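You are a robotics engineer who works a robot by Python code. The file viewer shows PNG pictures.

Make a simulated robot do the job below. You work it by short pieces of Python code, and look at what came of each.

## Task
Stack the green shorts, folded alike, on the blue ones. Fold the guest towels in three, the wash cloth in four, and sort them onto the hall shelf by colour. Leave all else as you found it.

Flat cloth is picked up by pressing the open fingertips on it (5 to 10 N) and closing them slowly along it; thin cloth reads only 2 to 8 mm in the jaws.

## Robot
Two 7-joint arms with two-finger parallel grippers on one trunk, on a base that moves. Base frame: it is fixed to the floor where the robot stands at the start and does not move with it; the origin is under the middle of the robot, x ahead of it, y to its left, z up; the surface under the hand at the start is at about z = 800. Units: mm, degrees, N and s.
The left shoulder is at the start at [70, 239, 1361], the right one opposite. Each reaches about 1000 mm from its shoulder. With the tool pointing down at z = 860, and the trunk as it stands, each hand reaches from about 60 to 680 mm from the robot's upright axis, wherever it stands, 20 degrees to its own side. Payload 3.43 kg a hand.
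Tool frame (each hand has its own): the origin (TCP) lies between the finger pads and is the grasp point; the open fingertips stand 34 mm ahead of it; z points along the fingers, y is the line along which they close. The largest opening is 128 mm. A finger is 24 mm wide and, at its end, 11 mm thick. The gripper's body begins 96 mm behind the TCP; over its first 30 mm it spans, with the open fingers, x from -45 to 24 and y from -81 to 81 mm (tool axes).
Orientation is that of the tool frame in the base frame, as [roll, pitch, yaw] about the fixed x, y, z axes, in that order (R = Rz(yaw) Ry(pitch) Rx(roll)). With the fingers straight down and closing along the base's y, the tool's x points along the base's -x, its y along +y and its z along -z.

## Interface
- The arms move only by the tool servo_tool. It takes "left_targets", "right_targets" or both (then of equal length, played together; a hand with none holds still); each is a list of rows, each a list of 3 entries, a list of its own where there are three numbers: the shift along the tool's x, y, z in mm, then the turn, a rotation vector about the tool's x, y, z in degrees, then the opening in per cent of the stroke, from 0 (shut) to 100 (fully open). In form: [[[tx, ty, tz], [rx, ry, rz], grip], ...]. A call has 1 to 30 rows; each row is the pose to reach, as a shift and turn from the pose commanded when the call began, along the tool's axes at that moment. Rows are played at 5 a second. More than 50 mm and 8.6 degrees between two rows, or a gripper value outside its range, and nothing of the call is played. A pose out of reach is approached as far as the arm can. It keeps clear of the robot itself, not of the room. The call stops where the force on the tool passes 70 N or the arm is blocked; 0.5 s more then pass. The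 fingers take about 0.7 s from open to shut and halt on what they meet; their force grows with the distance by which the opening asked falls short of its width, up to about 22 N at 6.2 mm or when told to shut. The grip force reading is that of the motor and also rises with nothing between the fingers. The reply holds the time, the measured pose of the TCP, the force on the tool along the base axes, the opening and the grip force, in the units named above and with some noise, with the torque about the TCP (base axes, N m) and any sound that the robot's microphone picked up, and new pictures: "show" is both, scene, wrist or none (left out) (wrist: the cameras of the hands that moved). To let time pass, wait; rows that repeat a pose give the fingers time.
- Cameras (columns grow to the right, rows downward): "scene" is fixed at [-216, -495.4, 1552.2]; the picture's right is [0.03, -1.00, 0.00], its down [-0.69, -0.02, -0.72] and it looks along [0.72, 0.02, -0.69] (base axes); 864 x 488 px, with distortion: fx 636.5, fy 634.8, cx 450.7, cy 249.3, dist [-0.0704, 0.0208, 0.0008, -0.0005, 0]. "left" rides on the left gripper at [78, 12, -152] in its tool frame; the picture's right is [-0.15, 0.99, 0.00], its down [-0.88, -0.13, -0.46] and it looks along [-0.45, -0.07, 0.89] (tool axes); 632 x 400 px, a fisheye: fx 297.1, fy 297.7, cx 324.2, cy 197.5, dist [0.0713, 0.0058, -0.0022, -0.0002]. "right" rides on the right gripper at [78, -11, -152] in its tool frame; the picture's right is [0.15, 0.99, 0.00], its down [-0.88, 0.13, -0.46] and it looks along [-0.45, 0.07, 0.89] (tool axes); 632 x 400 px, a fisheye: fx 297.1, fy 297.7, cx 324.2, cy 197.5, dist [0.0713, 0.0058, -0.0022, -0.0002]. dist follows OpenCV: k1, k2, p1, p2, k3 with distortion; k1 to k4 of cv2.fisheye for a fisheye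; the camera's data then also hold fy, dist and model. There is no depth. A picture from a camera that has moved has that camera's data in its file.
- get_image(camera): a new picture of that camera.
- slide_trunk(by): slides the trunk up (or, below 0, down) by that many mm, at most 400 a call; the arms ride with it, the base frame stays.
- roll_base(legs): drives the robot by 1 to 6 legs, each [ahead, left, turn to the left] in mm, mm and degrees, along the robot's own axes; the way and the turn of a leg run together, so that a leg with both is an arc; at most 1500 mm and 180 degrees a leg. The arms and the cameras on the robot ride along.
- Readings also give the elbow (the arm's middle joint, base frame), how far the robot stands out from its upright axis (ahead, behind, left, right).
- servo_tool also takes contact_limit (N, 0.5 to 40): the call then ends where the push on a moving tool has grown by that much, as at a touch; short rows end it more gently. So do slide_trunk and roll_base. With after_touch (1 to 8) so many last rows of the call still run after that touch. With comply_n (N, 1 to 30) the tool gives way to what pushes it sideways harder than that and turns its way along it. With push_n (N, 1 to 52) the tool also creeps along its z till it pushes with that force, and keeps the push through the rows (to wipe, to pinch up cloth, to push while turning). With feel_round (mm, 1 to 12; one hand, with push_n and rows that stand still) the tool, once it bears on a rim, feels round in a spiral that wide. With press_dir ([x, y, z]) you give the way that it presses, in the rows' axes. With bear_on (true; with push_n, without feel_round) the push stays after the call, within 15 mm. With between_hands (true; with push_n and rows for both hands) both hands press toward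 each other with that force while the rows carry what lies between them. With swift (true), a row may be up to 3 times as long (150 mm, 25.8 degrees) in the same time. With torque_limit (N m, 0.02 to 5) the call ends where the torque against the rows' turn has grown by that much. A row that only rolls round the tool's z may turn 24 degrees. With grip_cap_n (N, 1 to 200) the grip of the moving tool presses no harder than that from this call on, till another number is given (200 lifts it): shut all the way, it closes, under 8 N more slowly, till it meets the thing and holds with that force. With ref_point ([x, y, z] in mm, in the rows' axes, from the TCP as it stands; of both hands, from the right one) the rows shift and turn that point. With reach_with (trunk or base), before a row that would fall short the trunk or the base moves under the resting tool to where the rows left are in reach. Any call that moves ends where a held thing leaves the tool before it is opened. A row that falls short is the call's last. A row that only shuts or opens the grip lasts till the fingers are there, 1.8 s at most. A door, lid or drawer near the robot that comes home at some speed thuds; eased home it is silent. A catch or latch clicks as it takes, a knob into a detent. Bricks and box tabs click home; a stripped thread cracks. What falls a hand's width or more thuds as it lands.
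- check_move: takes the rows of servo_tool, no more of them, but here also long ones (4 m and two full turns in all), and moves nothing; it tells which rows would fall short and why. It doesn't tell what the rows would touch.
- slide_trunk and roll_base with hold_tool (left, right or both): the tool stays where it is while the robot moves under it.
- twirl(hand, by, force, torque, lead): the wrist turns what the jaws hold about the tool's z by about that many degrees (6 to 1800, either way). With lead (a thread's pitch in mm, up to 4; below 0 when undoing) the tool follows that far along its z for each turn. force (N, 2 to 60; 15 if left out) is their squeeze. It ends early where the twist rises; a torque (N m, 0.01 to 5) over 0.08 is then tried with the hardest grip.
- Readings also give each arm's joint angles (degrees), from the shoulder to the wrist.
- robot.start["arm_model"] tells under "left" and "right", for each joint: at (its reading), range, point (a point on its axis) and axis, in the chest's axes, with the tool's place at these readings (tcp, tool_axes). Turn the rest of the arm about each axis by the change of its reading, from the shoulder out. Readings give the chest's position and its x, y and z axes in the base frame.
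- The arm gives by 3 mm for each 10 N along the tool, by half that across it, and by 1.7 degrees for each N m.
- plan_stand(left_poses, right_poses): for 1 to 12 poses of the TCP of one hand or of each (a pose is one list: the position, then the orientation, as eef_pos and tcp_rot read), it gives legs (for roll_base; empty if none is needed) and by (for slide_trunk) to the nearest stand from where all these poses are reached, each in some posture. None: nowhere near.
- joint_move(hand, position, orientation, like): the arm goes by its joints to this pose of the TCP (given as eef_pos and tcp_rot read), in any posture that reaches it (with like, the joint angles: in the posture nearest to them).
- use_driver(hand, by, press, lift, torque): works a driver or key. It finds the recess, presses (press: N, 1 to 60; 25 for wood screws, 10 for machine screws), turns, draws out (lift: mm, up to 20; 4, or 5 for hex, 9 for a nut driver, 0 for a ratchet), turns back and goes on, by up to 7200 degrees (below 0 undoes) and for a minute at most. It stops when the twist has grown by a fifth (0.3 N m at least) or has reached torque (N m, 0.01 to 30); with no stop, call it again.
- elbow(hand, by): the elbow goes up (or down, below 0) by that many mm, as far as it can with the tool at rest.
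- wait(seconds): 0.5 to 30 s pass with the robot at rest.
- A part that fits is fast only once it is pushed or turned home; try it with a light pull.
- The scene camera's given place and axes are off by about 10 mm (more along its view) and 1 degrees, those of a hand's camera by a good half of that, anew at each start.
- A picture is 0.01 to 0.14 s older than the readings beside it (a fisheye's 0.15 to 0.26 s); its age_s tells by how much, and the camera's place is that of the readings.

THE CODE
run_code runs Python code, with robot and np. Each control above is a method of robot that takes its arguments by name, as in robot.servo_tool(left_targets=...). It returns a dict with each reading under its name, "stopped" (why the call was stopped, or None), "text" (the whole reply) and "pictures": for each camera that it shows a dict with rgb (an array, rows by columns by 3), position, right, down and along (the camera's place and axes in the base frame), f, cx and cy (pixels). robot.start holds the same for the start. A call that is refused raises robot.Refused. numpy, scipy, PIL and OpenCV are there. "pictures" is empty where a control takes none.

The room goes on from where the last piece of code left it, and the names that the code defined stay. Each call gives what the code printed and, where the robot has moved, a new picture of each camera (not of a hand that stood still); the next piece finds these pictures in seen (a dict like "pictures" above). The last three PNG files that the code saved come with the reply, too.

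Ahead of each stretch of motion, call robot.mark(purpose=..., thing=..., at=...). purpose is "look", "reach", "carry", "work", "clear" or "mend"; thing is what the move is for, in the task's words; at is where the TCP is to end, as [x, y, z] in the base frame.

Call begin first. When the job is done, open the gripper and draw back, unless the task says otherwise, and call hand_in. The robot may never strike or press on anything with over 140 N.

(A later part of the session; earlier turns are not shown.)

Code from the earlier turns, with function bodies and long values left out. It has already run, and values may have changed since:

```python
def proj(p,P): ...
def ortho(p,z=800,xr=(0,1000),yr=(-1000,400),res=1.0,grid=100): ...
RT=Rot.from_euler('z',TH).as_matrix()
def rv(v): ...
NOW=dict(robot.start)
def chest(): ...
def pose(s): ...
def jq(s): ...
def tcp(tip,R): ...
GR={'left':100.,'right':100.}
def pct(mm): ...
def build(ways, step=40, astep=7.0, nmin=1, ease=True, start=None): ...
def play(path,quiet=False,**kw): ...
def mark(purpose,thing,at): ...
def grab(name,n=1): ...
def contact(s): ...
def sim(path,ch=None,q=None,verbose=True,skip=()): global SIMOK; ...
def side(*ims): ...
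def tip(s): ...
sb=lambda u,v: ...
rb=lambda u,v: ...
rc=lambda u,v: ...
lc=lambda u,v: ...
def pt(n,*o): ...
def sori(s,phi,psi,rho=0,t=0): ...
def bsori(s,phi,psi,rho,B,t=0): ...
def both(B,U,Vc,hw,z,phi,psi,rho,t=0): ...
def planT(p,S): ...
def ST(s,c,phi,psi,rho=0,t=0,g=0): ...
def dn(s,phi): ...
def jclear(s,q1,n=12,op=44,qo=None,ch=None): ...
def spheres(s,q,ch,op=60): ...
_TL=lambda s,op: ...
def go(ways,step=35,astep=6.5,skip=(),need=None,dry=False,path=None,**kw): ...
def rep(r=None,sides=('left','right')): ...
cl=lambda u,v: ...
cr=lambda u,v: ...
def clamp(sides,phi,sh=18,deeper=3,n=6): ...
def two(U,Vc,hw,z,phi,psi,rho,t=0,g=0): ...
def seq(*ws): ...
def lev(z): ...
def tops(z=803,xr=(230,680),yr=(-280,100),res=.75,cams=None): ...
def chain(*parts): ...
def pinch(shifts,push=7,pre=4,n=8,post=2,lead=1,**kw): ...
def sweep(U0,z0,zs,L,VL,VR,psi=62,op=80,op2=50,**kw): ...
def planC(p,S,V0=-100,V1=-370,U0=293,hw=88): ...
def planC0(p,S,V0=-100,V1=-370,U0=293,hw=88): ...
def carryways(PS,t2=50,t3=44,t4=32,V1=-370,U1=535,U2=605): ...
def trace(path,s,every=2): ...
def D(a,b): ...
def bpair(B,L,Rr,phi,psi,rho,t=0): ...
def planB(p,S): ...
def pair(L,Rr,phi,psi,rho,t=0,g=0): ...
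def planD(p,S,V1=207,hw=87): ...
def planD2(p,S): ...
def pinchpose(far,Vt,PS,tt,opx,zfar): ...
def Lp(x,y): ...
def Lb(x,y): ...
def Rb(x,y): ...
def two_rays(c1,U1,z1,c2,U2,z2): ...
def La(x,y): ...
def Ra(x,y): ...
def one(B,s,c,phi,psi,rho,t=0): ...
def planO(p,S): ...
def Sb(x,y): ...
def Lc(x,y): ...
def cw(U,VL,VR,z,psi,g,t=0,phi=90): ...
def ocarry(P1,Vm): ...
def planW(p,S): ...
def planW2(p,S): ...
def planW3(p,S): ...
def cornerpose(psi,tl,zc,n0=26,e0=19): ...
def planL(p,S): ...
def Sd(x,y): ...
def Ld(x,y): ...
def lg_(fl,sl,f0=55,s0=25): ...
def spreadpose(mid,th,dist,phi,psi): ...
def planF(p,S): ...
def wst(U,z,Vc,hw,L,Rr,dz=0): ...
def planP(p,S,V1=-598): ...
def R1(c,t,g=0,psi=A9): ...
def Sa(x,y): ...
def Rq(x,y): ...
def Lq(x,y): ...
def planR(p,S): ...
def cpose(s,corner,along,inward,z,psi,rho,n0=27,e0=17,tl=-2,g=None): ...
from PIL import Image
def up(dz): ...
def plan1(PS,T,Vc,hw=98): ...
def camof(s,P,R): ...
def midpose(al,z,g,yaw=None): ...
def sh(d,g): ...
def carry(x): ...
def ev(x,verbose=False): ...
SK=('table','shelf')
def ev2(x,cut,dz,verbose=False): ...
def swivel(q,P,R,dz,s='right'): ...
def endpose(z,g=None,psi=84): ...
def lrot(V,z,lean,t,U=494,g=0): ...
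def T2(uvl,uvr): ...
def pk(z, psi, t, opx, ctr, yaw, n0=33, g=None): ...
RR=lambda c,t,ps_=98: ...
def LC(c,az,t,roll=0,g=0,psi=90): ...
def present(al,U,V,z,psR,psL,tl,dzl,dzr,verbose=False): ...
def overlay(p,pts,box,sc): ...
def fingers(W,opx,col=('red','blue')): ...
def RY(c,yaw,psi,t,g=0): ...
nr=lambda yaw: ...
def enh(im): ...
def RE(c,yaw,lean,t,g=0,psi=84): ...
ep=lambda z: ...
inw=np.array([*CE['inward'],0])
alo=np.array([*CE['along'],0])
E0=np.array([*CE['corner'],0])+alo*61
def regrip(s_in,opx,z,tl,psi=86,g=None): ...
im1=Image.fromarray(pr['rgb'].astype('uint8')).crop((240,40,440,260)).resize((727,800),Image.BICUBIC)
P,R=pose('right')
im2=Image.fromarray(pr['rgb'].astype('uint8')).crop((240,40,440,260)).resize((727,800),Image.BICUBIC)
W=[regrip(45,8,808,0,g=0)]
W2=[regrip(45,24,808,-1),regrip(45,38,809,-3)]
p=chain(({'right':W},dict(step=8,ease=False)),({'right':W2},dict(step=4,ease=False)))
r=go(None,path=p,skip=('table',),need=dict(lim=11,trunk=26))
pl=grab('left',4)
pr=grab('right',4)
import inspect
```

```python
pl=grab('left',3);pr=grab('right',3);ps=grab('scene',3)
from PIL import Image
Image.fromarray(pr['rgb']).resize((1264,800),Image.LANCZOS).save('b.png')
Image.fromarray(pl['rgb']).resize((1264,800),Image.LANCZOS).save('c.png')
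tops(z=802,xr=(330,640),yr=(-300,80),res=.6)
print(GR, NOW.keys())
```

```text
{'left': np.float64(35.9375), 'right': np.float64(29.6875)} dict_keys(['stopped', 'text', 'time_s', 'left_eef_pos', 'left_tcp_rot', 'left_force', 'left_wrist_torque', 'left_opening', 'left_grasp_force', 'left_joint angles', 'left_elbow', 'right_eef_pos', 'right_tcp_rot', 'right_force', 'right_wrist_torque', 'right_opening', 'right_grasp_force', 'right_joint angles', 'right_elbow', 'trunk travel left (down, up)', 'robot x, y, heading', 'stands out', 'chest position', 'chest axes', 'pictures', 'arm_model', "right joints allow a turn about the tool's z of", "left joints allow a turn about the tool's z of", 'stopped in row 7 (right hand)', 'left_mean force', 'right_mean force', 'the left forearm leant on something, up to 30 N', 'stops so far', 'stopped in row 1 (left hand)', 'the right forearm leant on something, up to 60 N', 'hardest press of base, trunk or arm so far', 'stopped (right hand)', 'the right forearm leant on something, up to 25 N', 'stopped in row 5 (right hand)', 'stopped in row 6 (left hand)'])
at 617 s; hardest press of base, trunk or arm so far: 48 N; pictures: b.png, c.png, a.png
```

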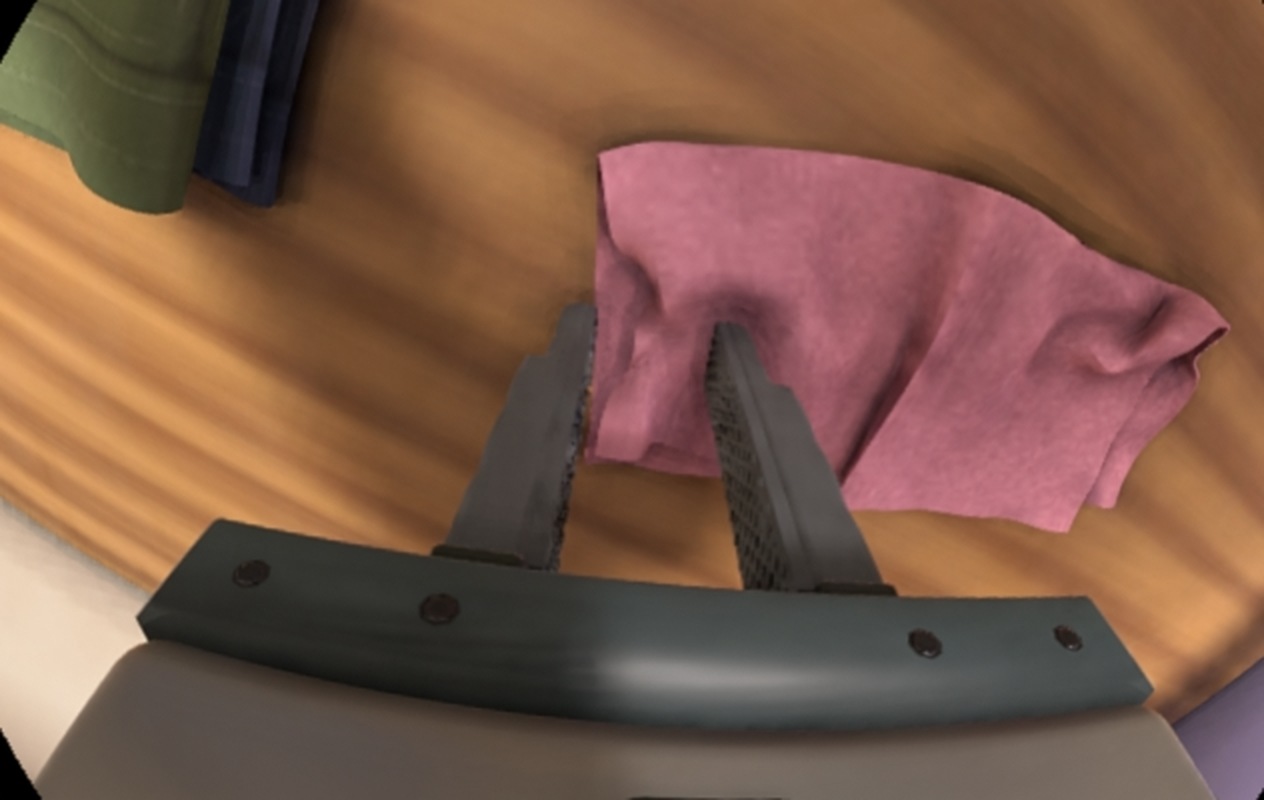

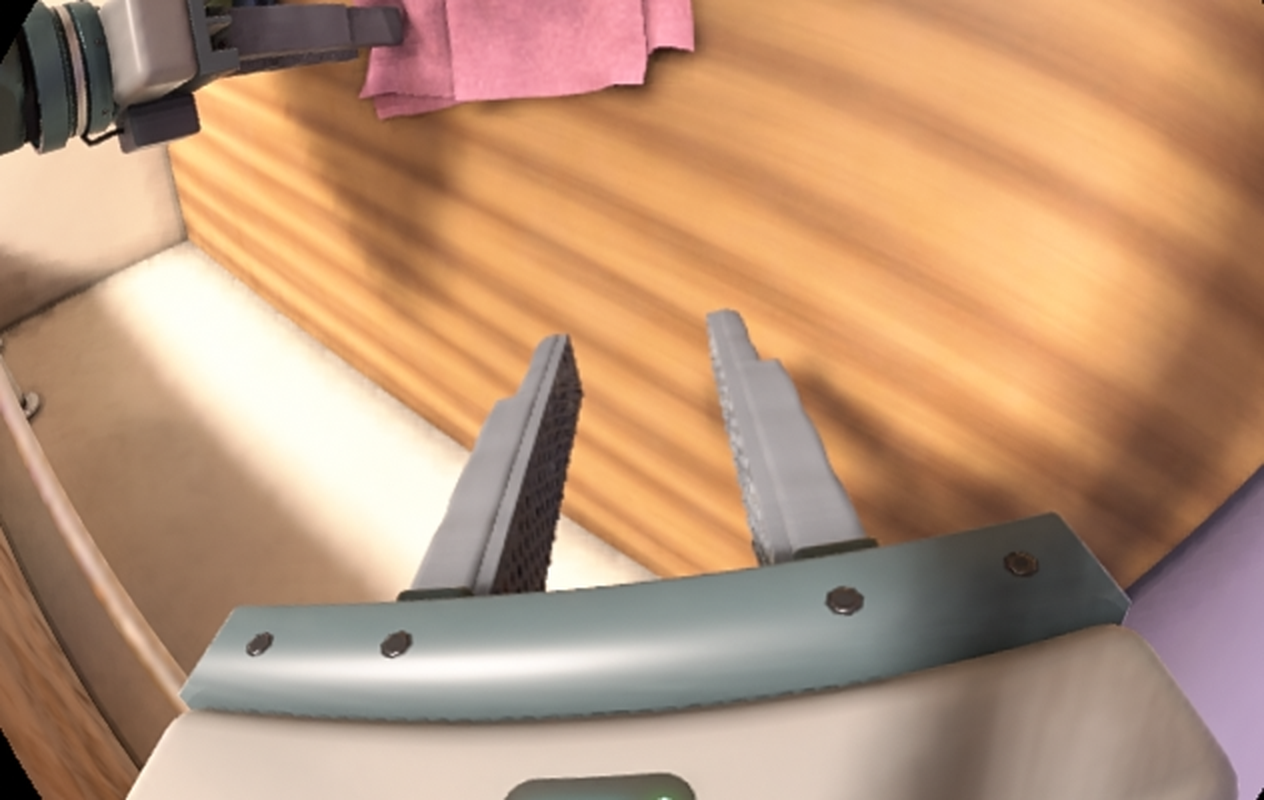

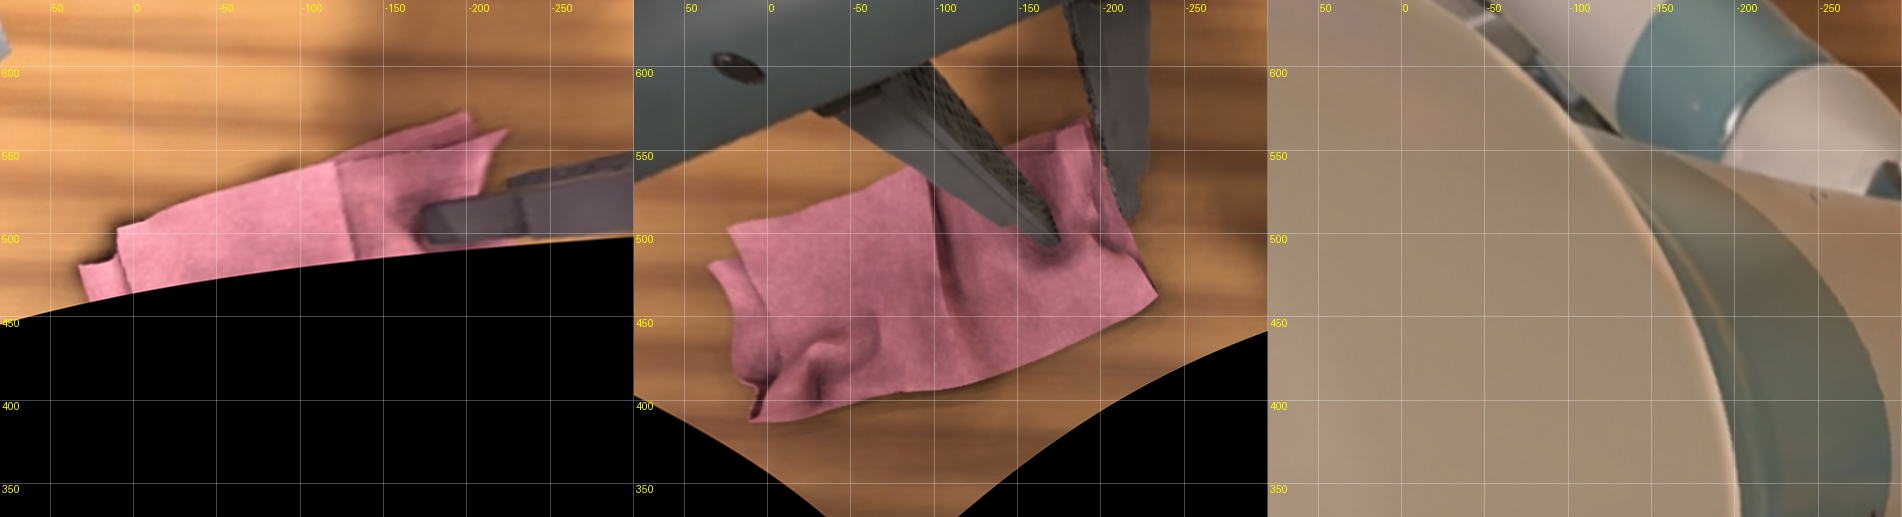

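```python
im=Image.fromarray(pr['rgb']).crop((250,55,410,255)).resize((960,1200),Image.LANCZOS)
a=np.asarray(im).astype(float); a=np.clip((a-40)*1.6,0,255).astype(np.uint8); Image.fromarray(a).save('a.png')
im=Image.fromarray(pl['rgb']).crop((120,0,280,80)).resize((1280,640),Image.LANCZOS); im.save('b.png')
P,R=pose('right'); print(R.round(2))
for sgn in(1,-1):
  for sx in (12,-12):
    for o in (19,30):
        p=P+34*R[:,2]+sgn*o*R[:,1]+sx*R[:,0]; print(sgn,sx,o,p.round(1),np.round(proj(pr,p),1), np.round(proj(pr,[p[0],p[1],802]),1), 'inw',((p-E0)@inw).round(1),'alo',((p-E0)@alo).round(1))
```

```text
[[-0.94 -0.33  0.09]
 [-0.33  0.94 -0.03]
 [-0.07 -0.06 -1.  ]]
1 12 19 [ 492.4 -175.6  807.3] [360.4 161.3] [360.  157.9] inw 44.8 alo -10.2
1 12 30 [ 488.8 -165.2  806.7] [376.8 163.5] [376.1 160.5] inw 55.8 alo -10.2
1 -12 19 [ 515.  -167.6  809.1] [354.  193.9] [353.7 188.8] inw 45.0 alo 13.7
1 -12 30 [ 511.4 -157.2  808.5] [369.6 195.8] [369. 191.] inw 56.0 alo 13.7
-1 12 19 [ 505.  -211.4  809.4] [302. 154.] [303.4 149.6] inw 6.9 alo -10.0
-1 12 30 [ 508.6 -221.8  810. ] [285.  152.1] [287.1 147.3] inw -4.1 alo -10.0
-1 -12 19 [ 527.5 -203.4  811.2] [298.5 187.5] [300.2 181. ] inw 7.1 alo 13.9
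-1 -12 30 [ 531.1 -213.8  811.8] [282.3 185.7] [284.8 178.8] inw -3.9 alo 14.0
at 617 s; hardest press of base, trunk or arm so far: 48 N; pictures: a.png, b.png
```

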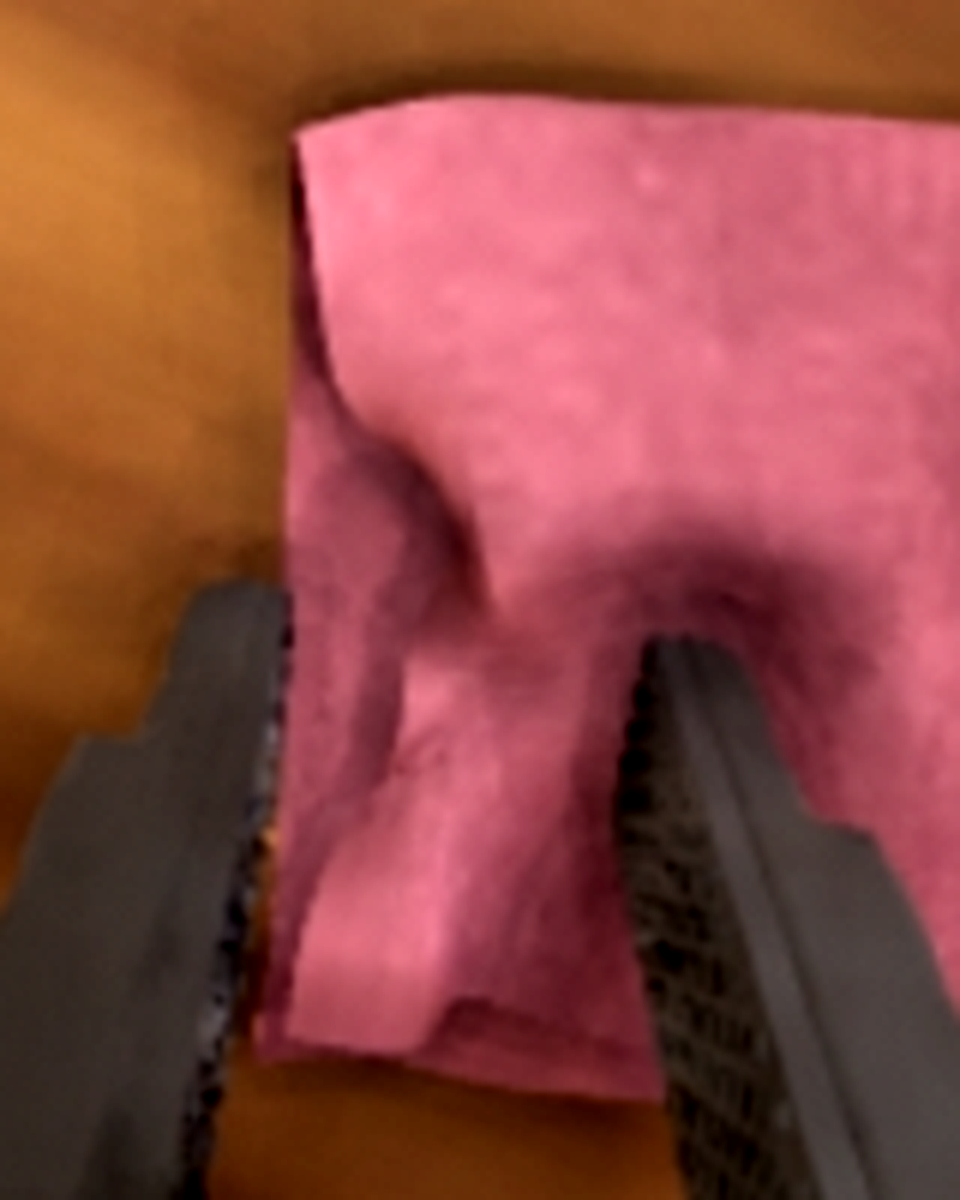

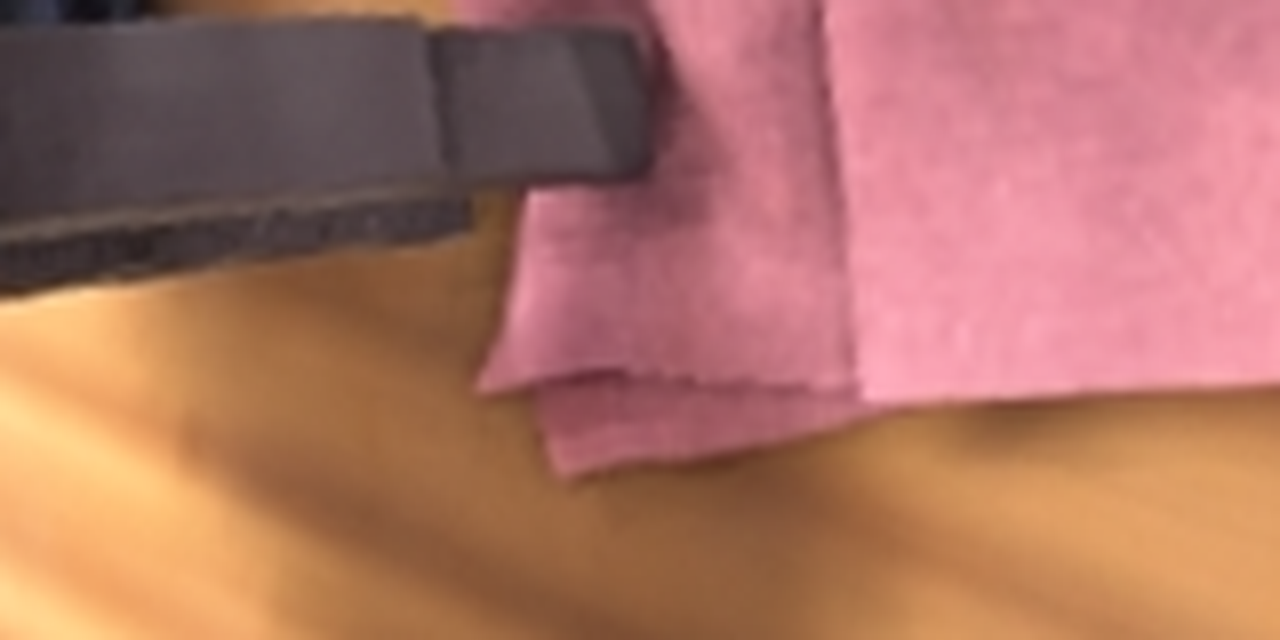

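```python
def rg2(s_in,w,zi,tl,psi=86,g=None):
    # inner finger's face edge at s_in, its height zi (at finger centre line); tl>0 = outer finger lower
    R=RE([0,0,0],19,tl,0,psi=psi)[1]
    Pi=E0+inw*s_in+alo*1.8+[0,0,zi]
    return (tcp(Pi-R[:,1]*w/2,R),R,pct(w) if g is None else g)
for tl in(2.5,8):
    P,R,g=rg2(58,43,806,tl); print(R[:,1].round(3),(P+34*R[:,2]).round(1))
pa=build({'right':[rg2(50,40,816,-1),rg2(58,43,815,2),rg2(58,43,807,2.5),rg2(58,4,804,8)]},step=8,astep=3)
sim(pa,skip=SK)
print(NOW['right_wrist_torque'],NOW['right_force'])
print(robot.start['arm_model']['right'])
```

```text
[-0.325  0.945  0.044] [ 506.5 -179.5  805.1]
[-0.322  0.936  0.139] [ 506.4 -179.3  803. ]
 sim right 7 rows err 0 clear (112, 'stack', 'body', 4) trunk 123 lim 25 q [ 28.   9. -45.  76.  31. -85.  21.] elb [ 228. -410. 1090.]
 arms (187, 'finger', 'body', 6)
[-0.02, 0.03, 0.02] [-0.2, -0.9, 1.4]
{'at': [-10.4, 105.36, -23.17, 116.87, 89.03, -53.14, 25.49], 'range': [[-66.0, 170.0], [-23.0, 147.0], [-147.0, 147.0], [2.0, 144.0], [-164.0, 164.0], [-115.0, 115.0], [-172.0, 172.0]], 'point': [[65.8, -159.9, 1.0], [65.8, -236.1, 1.2], [71.9, -359.9, 35.0], [113.3, -652.3, 96.3], [205.2, -645.2, 31.8], [371.3, -567.0, -105.0], [371.6, -567.2, -160.0]], 'axis': [[0.0, -1.0, 0.0025], [-0.9841, 0.0004, 0.1776], [0.047, -0.9636, 0.2631], [0.5446, 0.2455, 0.8019], [0.7257, 0.3414, -0.5974], [0.4296, -0.903, 0.0057], [0.0052, -0.0039, -1.0]], 'slides': [False, False, False, False, False, False, False], 'tcp': [372.5, -567.9, -341.0], 'tool_axes': [[-1.0, 0.0008, -0.0052], [0.0008, 1.0, -0.0039], [0.0052, -0.0039, -1.0]]}
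at 617 s; hardest press of base, trunk or arm so far: 48 N; pictures: none, as the robot has not moved
```

```python
mark('reach','wash cloth',rg2(58,43,806,2.5)[0])
r=go({'right':[rg2(49,39,815,-1),rg2(58,43,814,2),rg2(58,43,807,2.5)]},step=6,astep=2.5,skip=SK,need=dict(lim=12))
pl=grab('left',2);pr=grab('right',3)
def zr(name='a.png',box=(250,55,410,255),k=5):
    im=Image.fromarray(pr['rgb']).crop(box).resize(((box[2]-box[0])*k,(box[3]-box[1])*k),Image.LANCZOS)
    a=np.asarray(im).astype(float); a=np.clip((a-40)*1.6,0,255).astype(np.uint8); Image.fromarray(a).save(name)
zr(); print(tip('right'),pose('right')[1][:,1],NOW['right_wrist_torque'])
```

```text
sim right 5 rows err 0 clear (113, 'stack', 'finger', 0) trunk 125 lim 25 q [ 29.   9. -47.  77.  28. -87.  23.] elb [ 232. -412. 1093.]
 arms (188, 'finger', 'body', 0)
right tcp [ 503.8 -182.1  841.2] tip [ 505.5 -180.   807.3] F [ 0.8  0.2 -0.4] op 42.6 gf 0.0 q [ 29.   9. -47.  78.  27. -88.  24.] elb [ 229. -417. 1090.] (110, 'shelf', 'wrist')
[ 505.52321741 -179.97712038  807.31102005] [-0.32146756  0.94592006  0.04351838] [0.03, 0.0, -0.01]
at 619 s; hardest press of base, trunk or arm so far: 48 N; pictures: scene, right, a.png
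```

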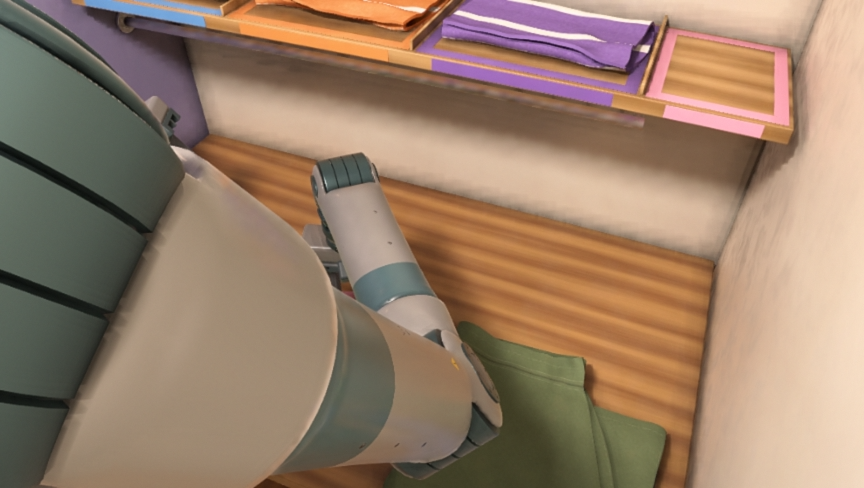

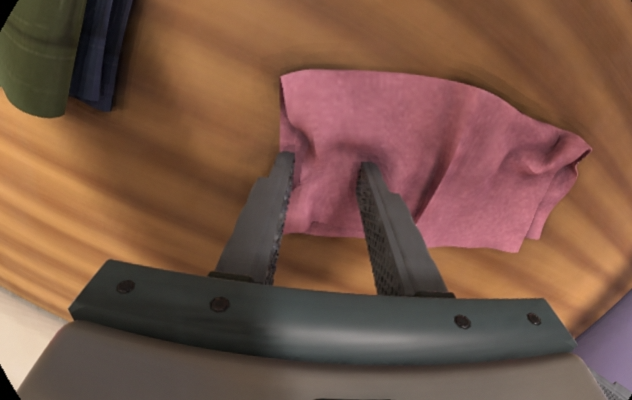

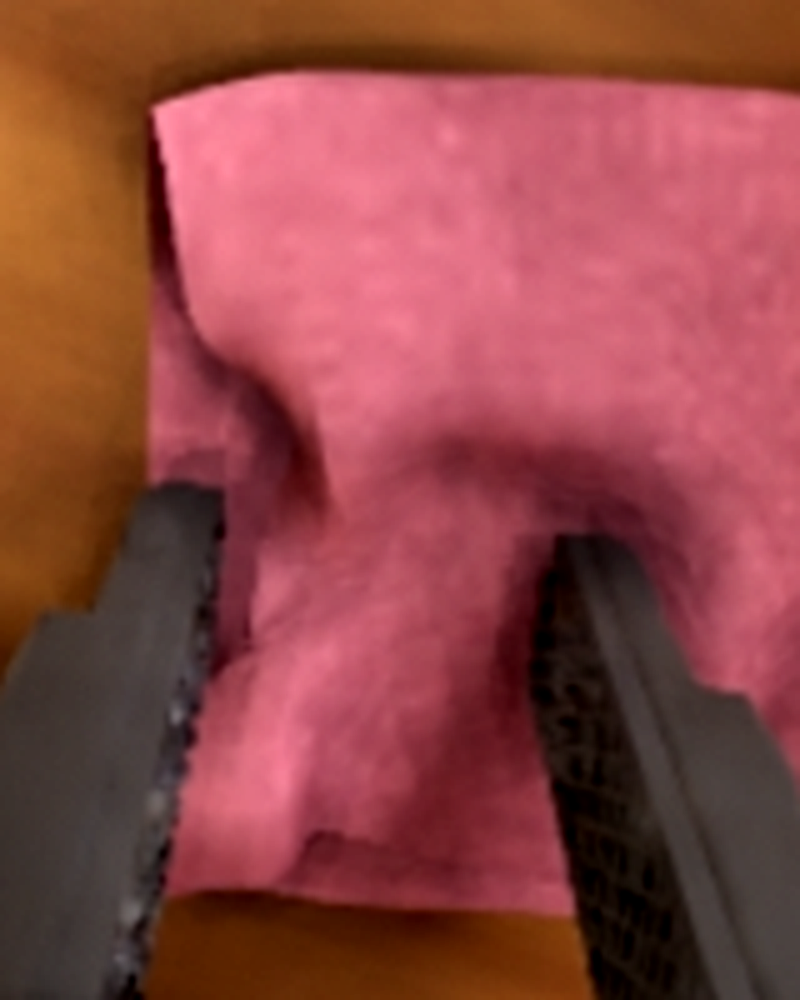

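```python
mark('work','wash cloth',rg2(58,43,802,2.5)[0])
w0=rg2(58,43,807,2.5)
P,R=pose('right')
r=play({'right':[(P,R,GR['right'])]*7},push_n=9,press_dir=[round(float(x),3) for x in R.T@[0,0,-1.]],bear_on=True)
print(r['right_wrist_torque'],r['right_force'],r.get('right_mean force'),tip('right'),pose('right')[1][:,1])
print(RT)
pr=grab('right',2); zr()
```

```text
right tcp [ 504.4 -182.6  837.1] tip [ 506.2 -180.8  803.2] F [-0.7 -1.6  7.3] op 42.6 gf 0.0 q [ 29.   9. -47.  77.  27. -88.  24.] elb [ 232. -412. 1090.] (112, 'shelf', 'wrist')
[-0.24, 0.13, -0.07] [-1.2, -1.3, 7.3] [-1.56, -0.04, 7.38] [ 506.1555952  -180.75205998  803.19753449] [-0.31939458  0.94691617  0.03656315]
[[ 0.94380095  0.33051439  0.        ]
 [-0.33051439  0.94380095 -0.        ]
 [-0.          0.          1.        ]]
at 620 s; hardest press of base, trunk or arm so far: 48 N; pictures: scene, right, a.png
```

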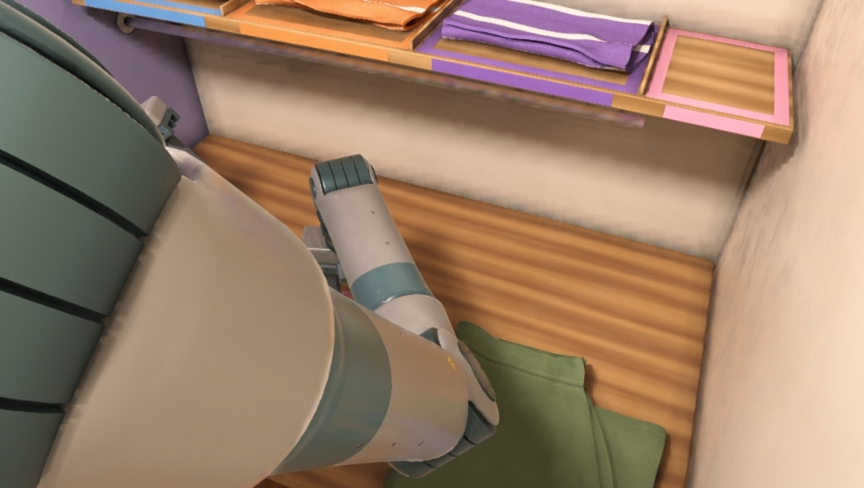

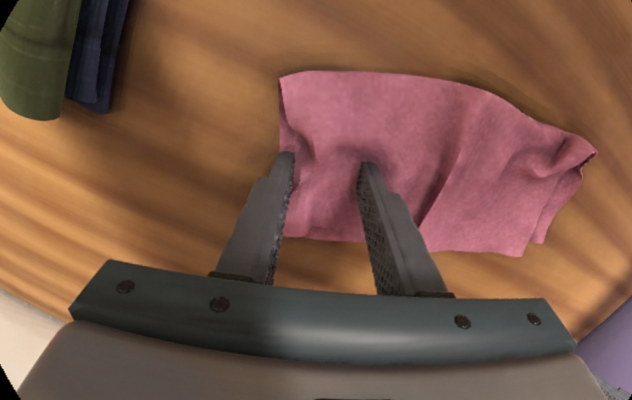

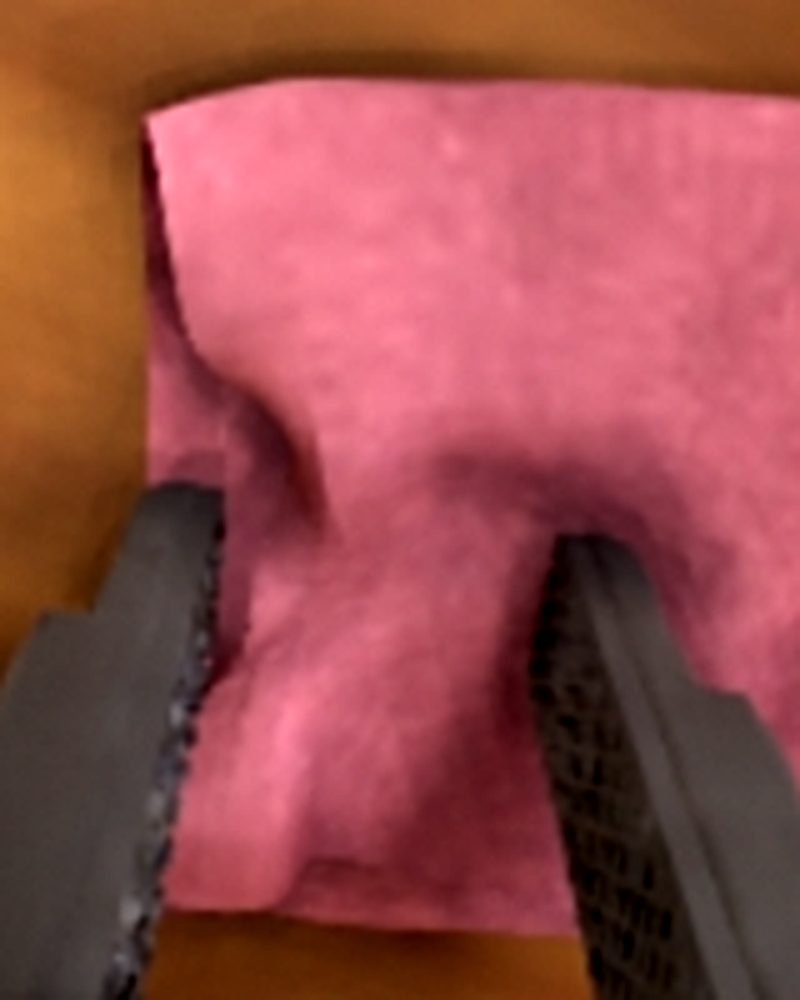

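```python
P,R=pose('right'); t0=tip('right')
Rn=rv(alo*-1.2)@R
tn=t0+[0,0,-.5]
r=play({'right':[(tcp(tn,Rn),Rn,GR['right'])]*5},push_n=10,press_dir=[round(float(x),3) for x in R.T@[0,0,-1.]],bear_on=True)
print(r['right_wrist_torque'],r['right_force'],r.get('right_mean force'),tip('right'),pose('right')[1][:,1])
```

```text
right tcp [ 504.7 -181.5  837. ] tip [ 506.8 -180.2  803.1] F [-0.1 -1.   8.3] op 42.8 gf 0.1 q [ 29.   8. -48.  77.  26. -88.  24.] elb [ 229. -410. 1090.] (114, 'shelf', 'wrist')
[-0.22, 0.12, 0.01] [-0.4, -0.9, 8.3] [-1.35, -0.93, 9.25] [ 506.82285667 -180.21036515  803.08700657] [-0.31995842  0.94730201  0.01566906]
at 621 s; hardest press of base, trunk or arm so far: 48 N; pictures: scene
```

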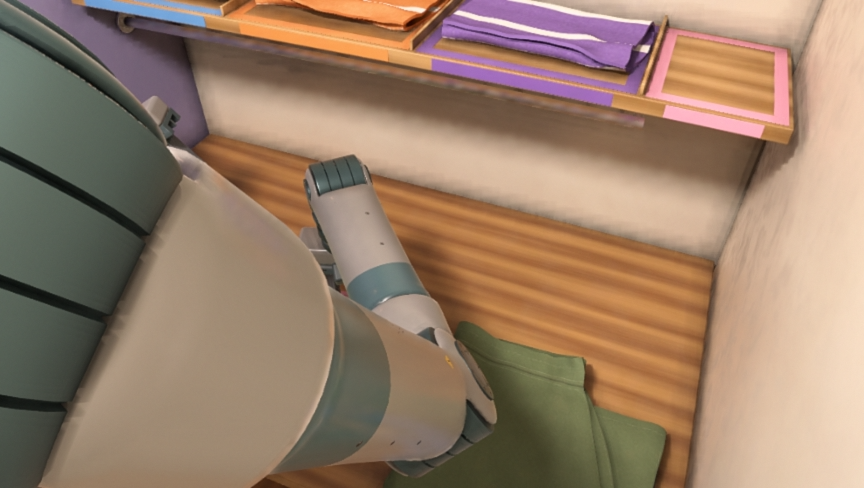

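```python
P,R=pose('right'); t0=tip('right'); w=43.
tl0=np.degrees(np.arcsin(R[2,1]))
Pi=t0+R[:,1]*w/2+[0,0,-.3]
rows=[]
def rw(wk,tl,g):
    Rn=rv(alo*(tl-tl0))@R
    return (tcp(Pi-Rn[:,1]*wk/2,Rn),Rn,g)
g0=GR['right']; n=12
rows=[rw(w,0.15,g0)]*3
for k in range(1,n+1):
    f=min(1,(k+.5)/n); wk=w-(w-3)*f
    rows.append(rw(wk,0.15+3*f**2,g0*(1-k/n)))
rows+=[rw(3,3.15,0)]*2
r=play({'right':rows},push_n=10,press_dir=[round(float(x),3) for x in R.T@[0,0,-1.]])
print(r['right_wrist_torque'],r['right_force'],r.get('right_mean force'),tip('right'),pose('right')[1][:,1])
pr=grab('right',3); pl=grab('left',2); zr()
Image.fromarray(pl['rgb']).crop((120,0,280,80)).resize((1280,640),Image.LANCZOS).save('b.png')
```

```text
right tcp [ 498.5 -164.   836.9] tip [ 500.3 -161.3  803.1] F [ 0.2 -2.1  9.7] op 4.9 gf 18.2 q [ 28.   8. -47.  77.  27. -87.  24.] elb [ 226. -405. 1088.] (117, 'shelf', 'wrist')
[-0.18, 0.04, 0.04] [-0.5, -2.1, 9.7] [0.97, -2.86, 10.78] [ 500.30545232 -161.32286207  803.05538285] [-0.32261234  0.94468185  0.05913943]
at 625 s; hardest press of base, trunk or arm so far: 48 N; pictures: scene, right, a.png, b.png
```

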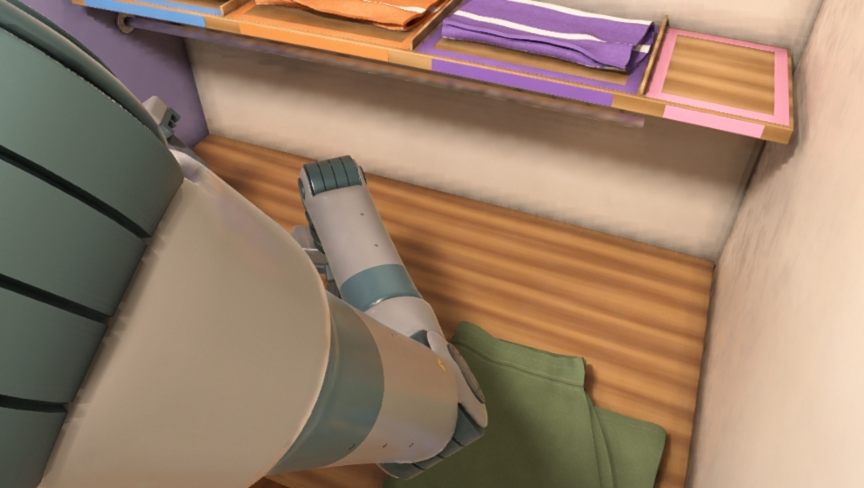

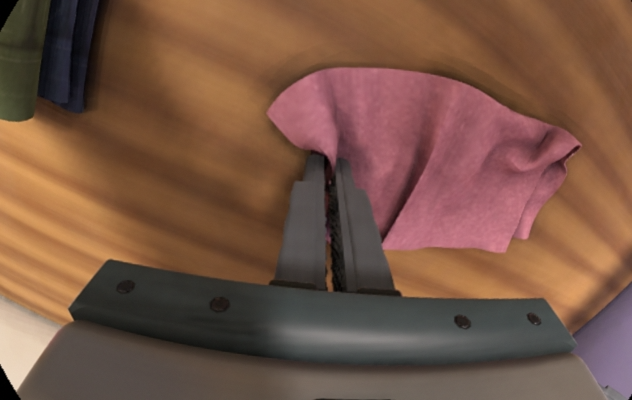

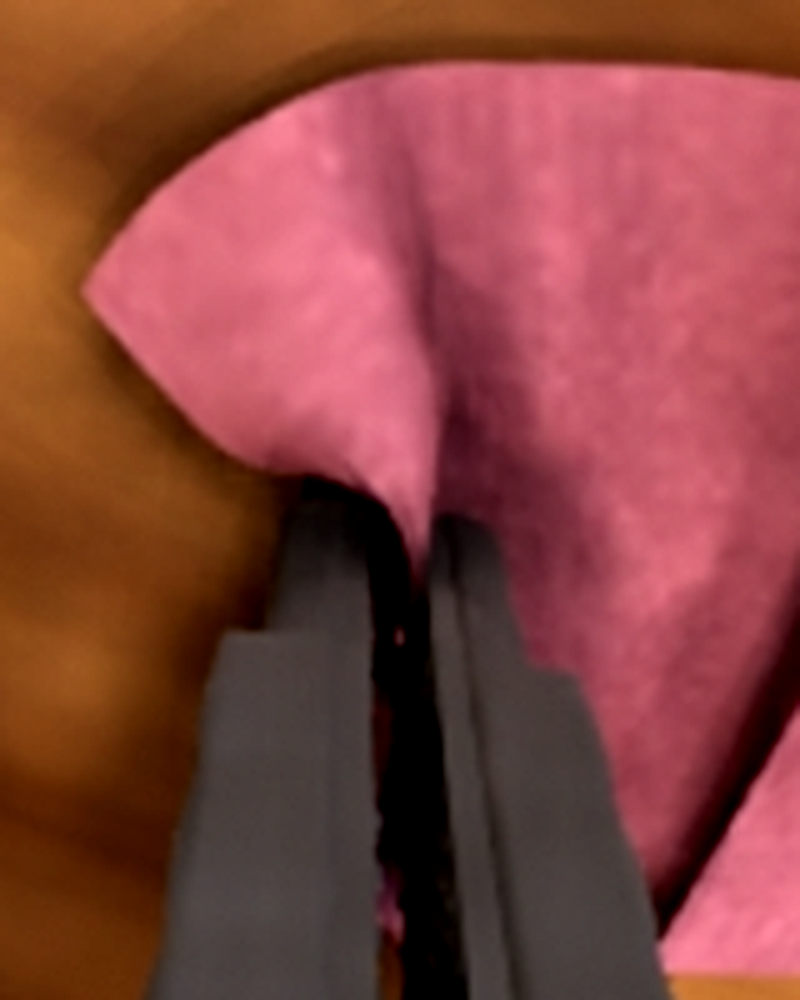

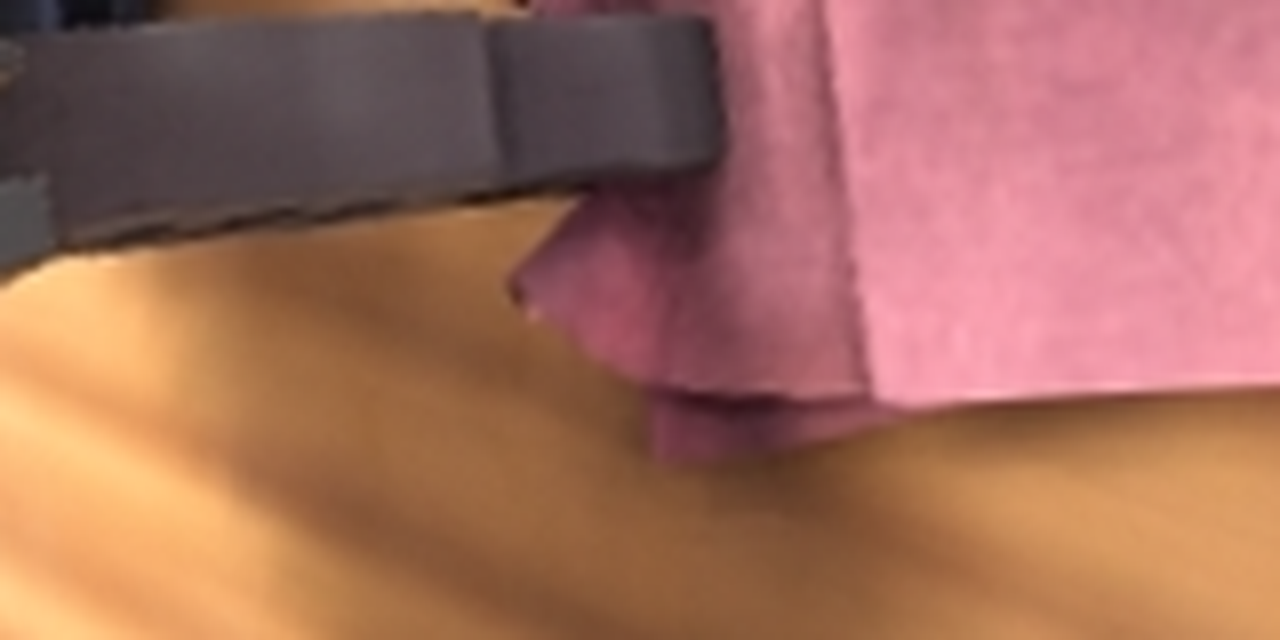

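```python
t0=tip('right')
w1=RE(t0+[0,0,22]+inw*2,19,2,0,0,psi=86); w2=RE(t0+[0,0,62]+inw*12,17,0,3,0,psi=86)
mark('carry','wash cloth',w2[0])
r=go({'right':[w1,w2]},step=14,astep=3,skip=SK,need=dict(lim=12))
pr=grab('right',3); pl=grab('left',3); zr(box=(220,40,480,280),k=4)
Image.fromarray(pl['rgb']).crop((100,0,380,100)).resize((1400,500),Image.LANCZOS).save('b.png')
```

```text
sim right 6 rows err 0 clear (130, 'stack', 'body', 0) trunk 120 lim 19 q [ 29.   7. -48.  88.  22. -96.  31.] elb [ 232. -398. 1093.]
 arms (176, 'finger', 'body', 1)
right tcp [ 491.3 -150.8  895.4] tip [ 495.3 -150.   861.6] F [ 0.1  0.9 -0.5] op 4.8 gf 18.5 q [ 29.   7. -48.  88.  22. -97.  31.] elb [ 228. -401. 1088.] (117, 'shelf', 'wrist')
at 627 s; hardest press of base, trunk or arm so far: 48 N; pictures: scene, right, a.png, b.png
```

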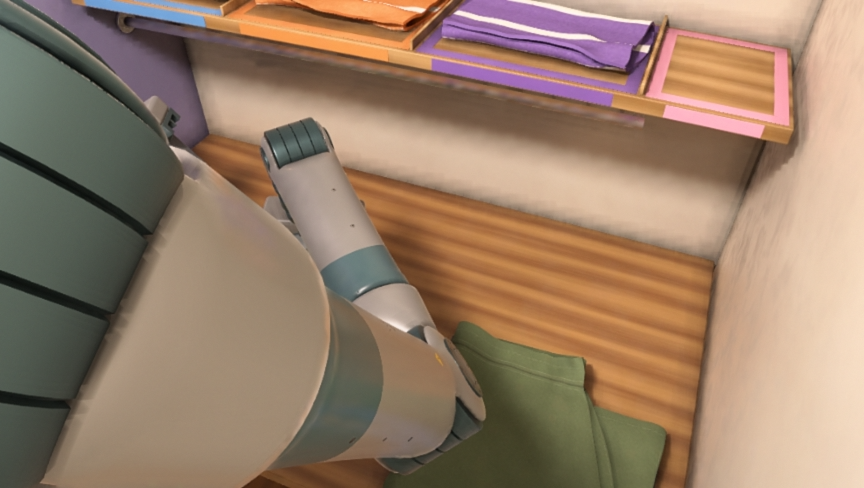

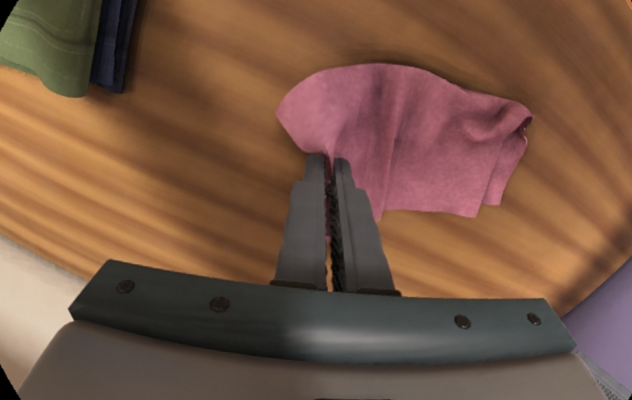

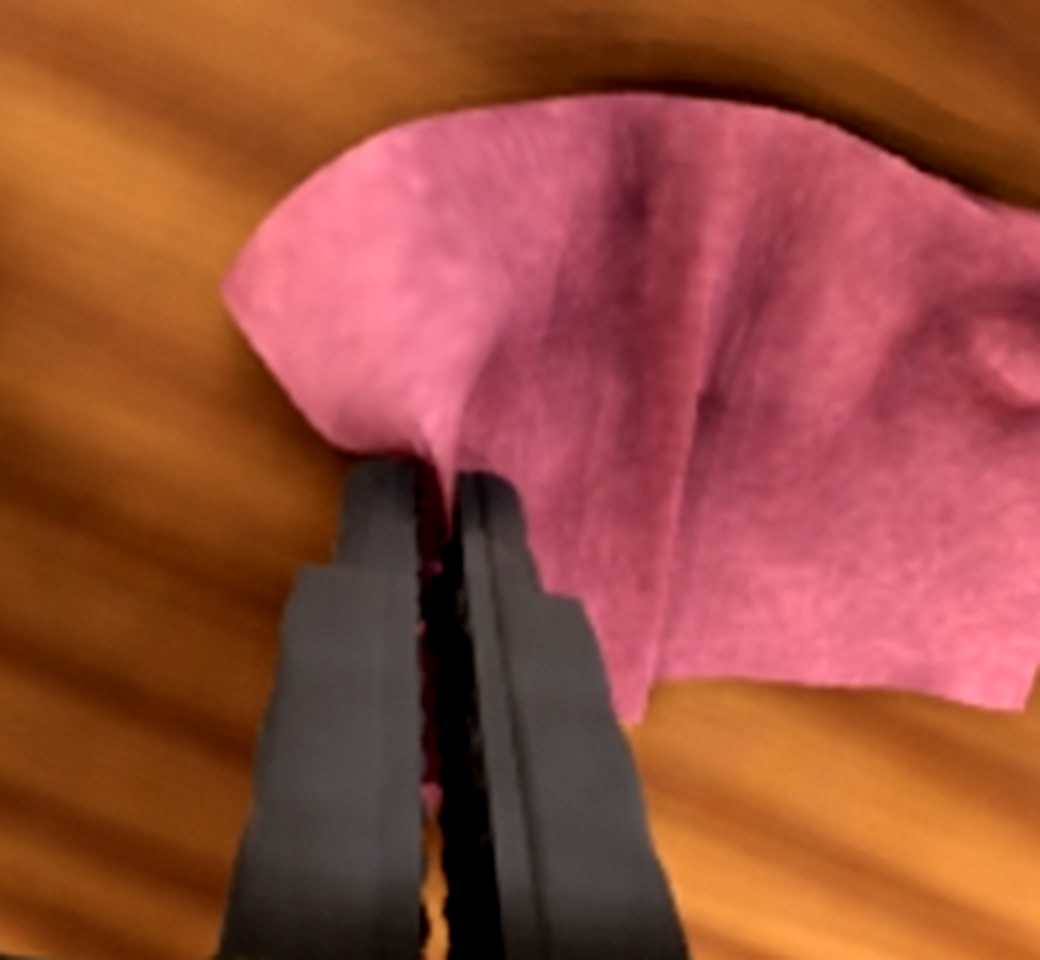

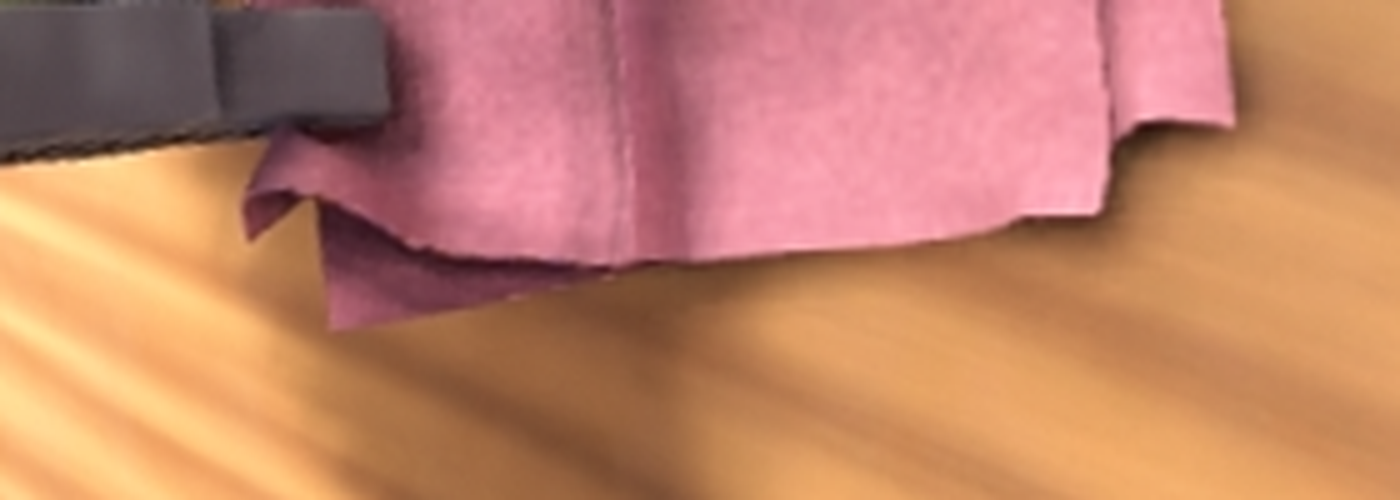

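```python
print(np.abs(RE([0,0,0],-90,0,50,psi=85)[1]-ST('right',[0,0,0],90,95,180,50)[1]).max())
CH=chest()
def carry(ps_=85,V=-595):
    return [RE([490,-125,930],14,0,12,psi=86),RE([492,-110,1010],0,0,22,psi=86),RE([510,-160,1075],-30,0,30,psi=86),RE([545,-290,1115],-68,0,39,psi=86),RE([580,-430,1175],-88,0,50,psi=ps_),RE([595,-550,1270],-90,0,60,psi=ps_),RE([620,V,1305],-90,0,62,psi=ps_)]
def drag(ps_=85,V=-595): return [RE([700,V,1305],-90,0,62,psi=ps_),RE([800,V,1300],-90,0,60,psi=ps_)]
def fold(ps_=85,V=-595): return [RE([800,V,1275],-90,0,56,psi=ps_),RE([775,V,1265],-90,0,52,psi=ps_),RE([745,V,1240],-90,0,47,psi=ps_),RE([725,V,1208],-90,0,43,psi=ps_)]
P,R=pose('right')
for dz in (0,-10,-20,-30):
    q0=jq('right') if dz==0 else swivel(jq('right'),P,R,dz)
    print('dz',dz,q0.round())
    pa=build({'right':carry()+drag()+fold()},step=30,astep=6)
    sim(pa,q={'right':q0},skip=SK)
```

```text
3.220905450155007e-16
dz 0 [ 29.   7. -48.  88.  22. -97.  31.]
 sim right 41 rows err 0 clear (37, 'rwall', 'body', 30) trunk 95 lim 1 q [ 42.  19.  10.  93.  14. -95.  82.] elb [ 298. -515. 1177.]
 arms (166, 'body', 'body', 3)
dz -10 [ 26.   4. -43.  87.  18. -98.  26.]
 sim right 41 rows err 0 clear (37, 'rwall', 'body', 30) trunk 77 lim 2 q [ 43.  15.  15.  93.  10. -96.  76.] elb [ 308. -487. 1175.]
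 arms (166, 'body', 'body', 3)
dz -20 [  23.    0.  -36.   87.   11. -100.   20.]
 sim right 41 rows err 0 clear (37, 'rwall', 'body', 30) trunk 54 lim 3 q [ 45.  10.  20.  93.   4. -96.  70.] elb [ 320. -456. 1177.]
 arms (166, 'body', 'body', 3)
dz -30 [  19.   -6.  -27.   87.    2. -101.   11.]
 sim right 41 rows err 0 clear (37, 'rwall', 'body', 30) trunk 13 lim 5 q [ 47.   5.  27.  93.  -2. -97.  63.] elb [ 335. -419. 1185.]
 arms (166, 'body', 'body', 3)
at 627 s; hardest press of base, trunk or arm so far: 48 N; pictures: none, as the robot has not moved
```

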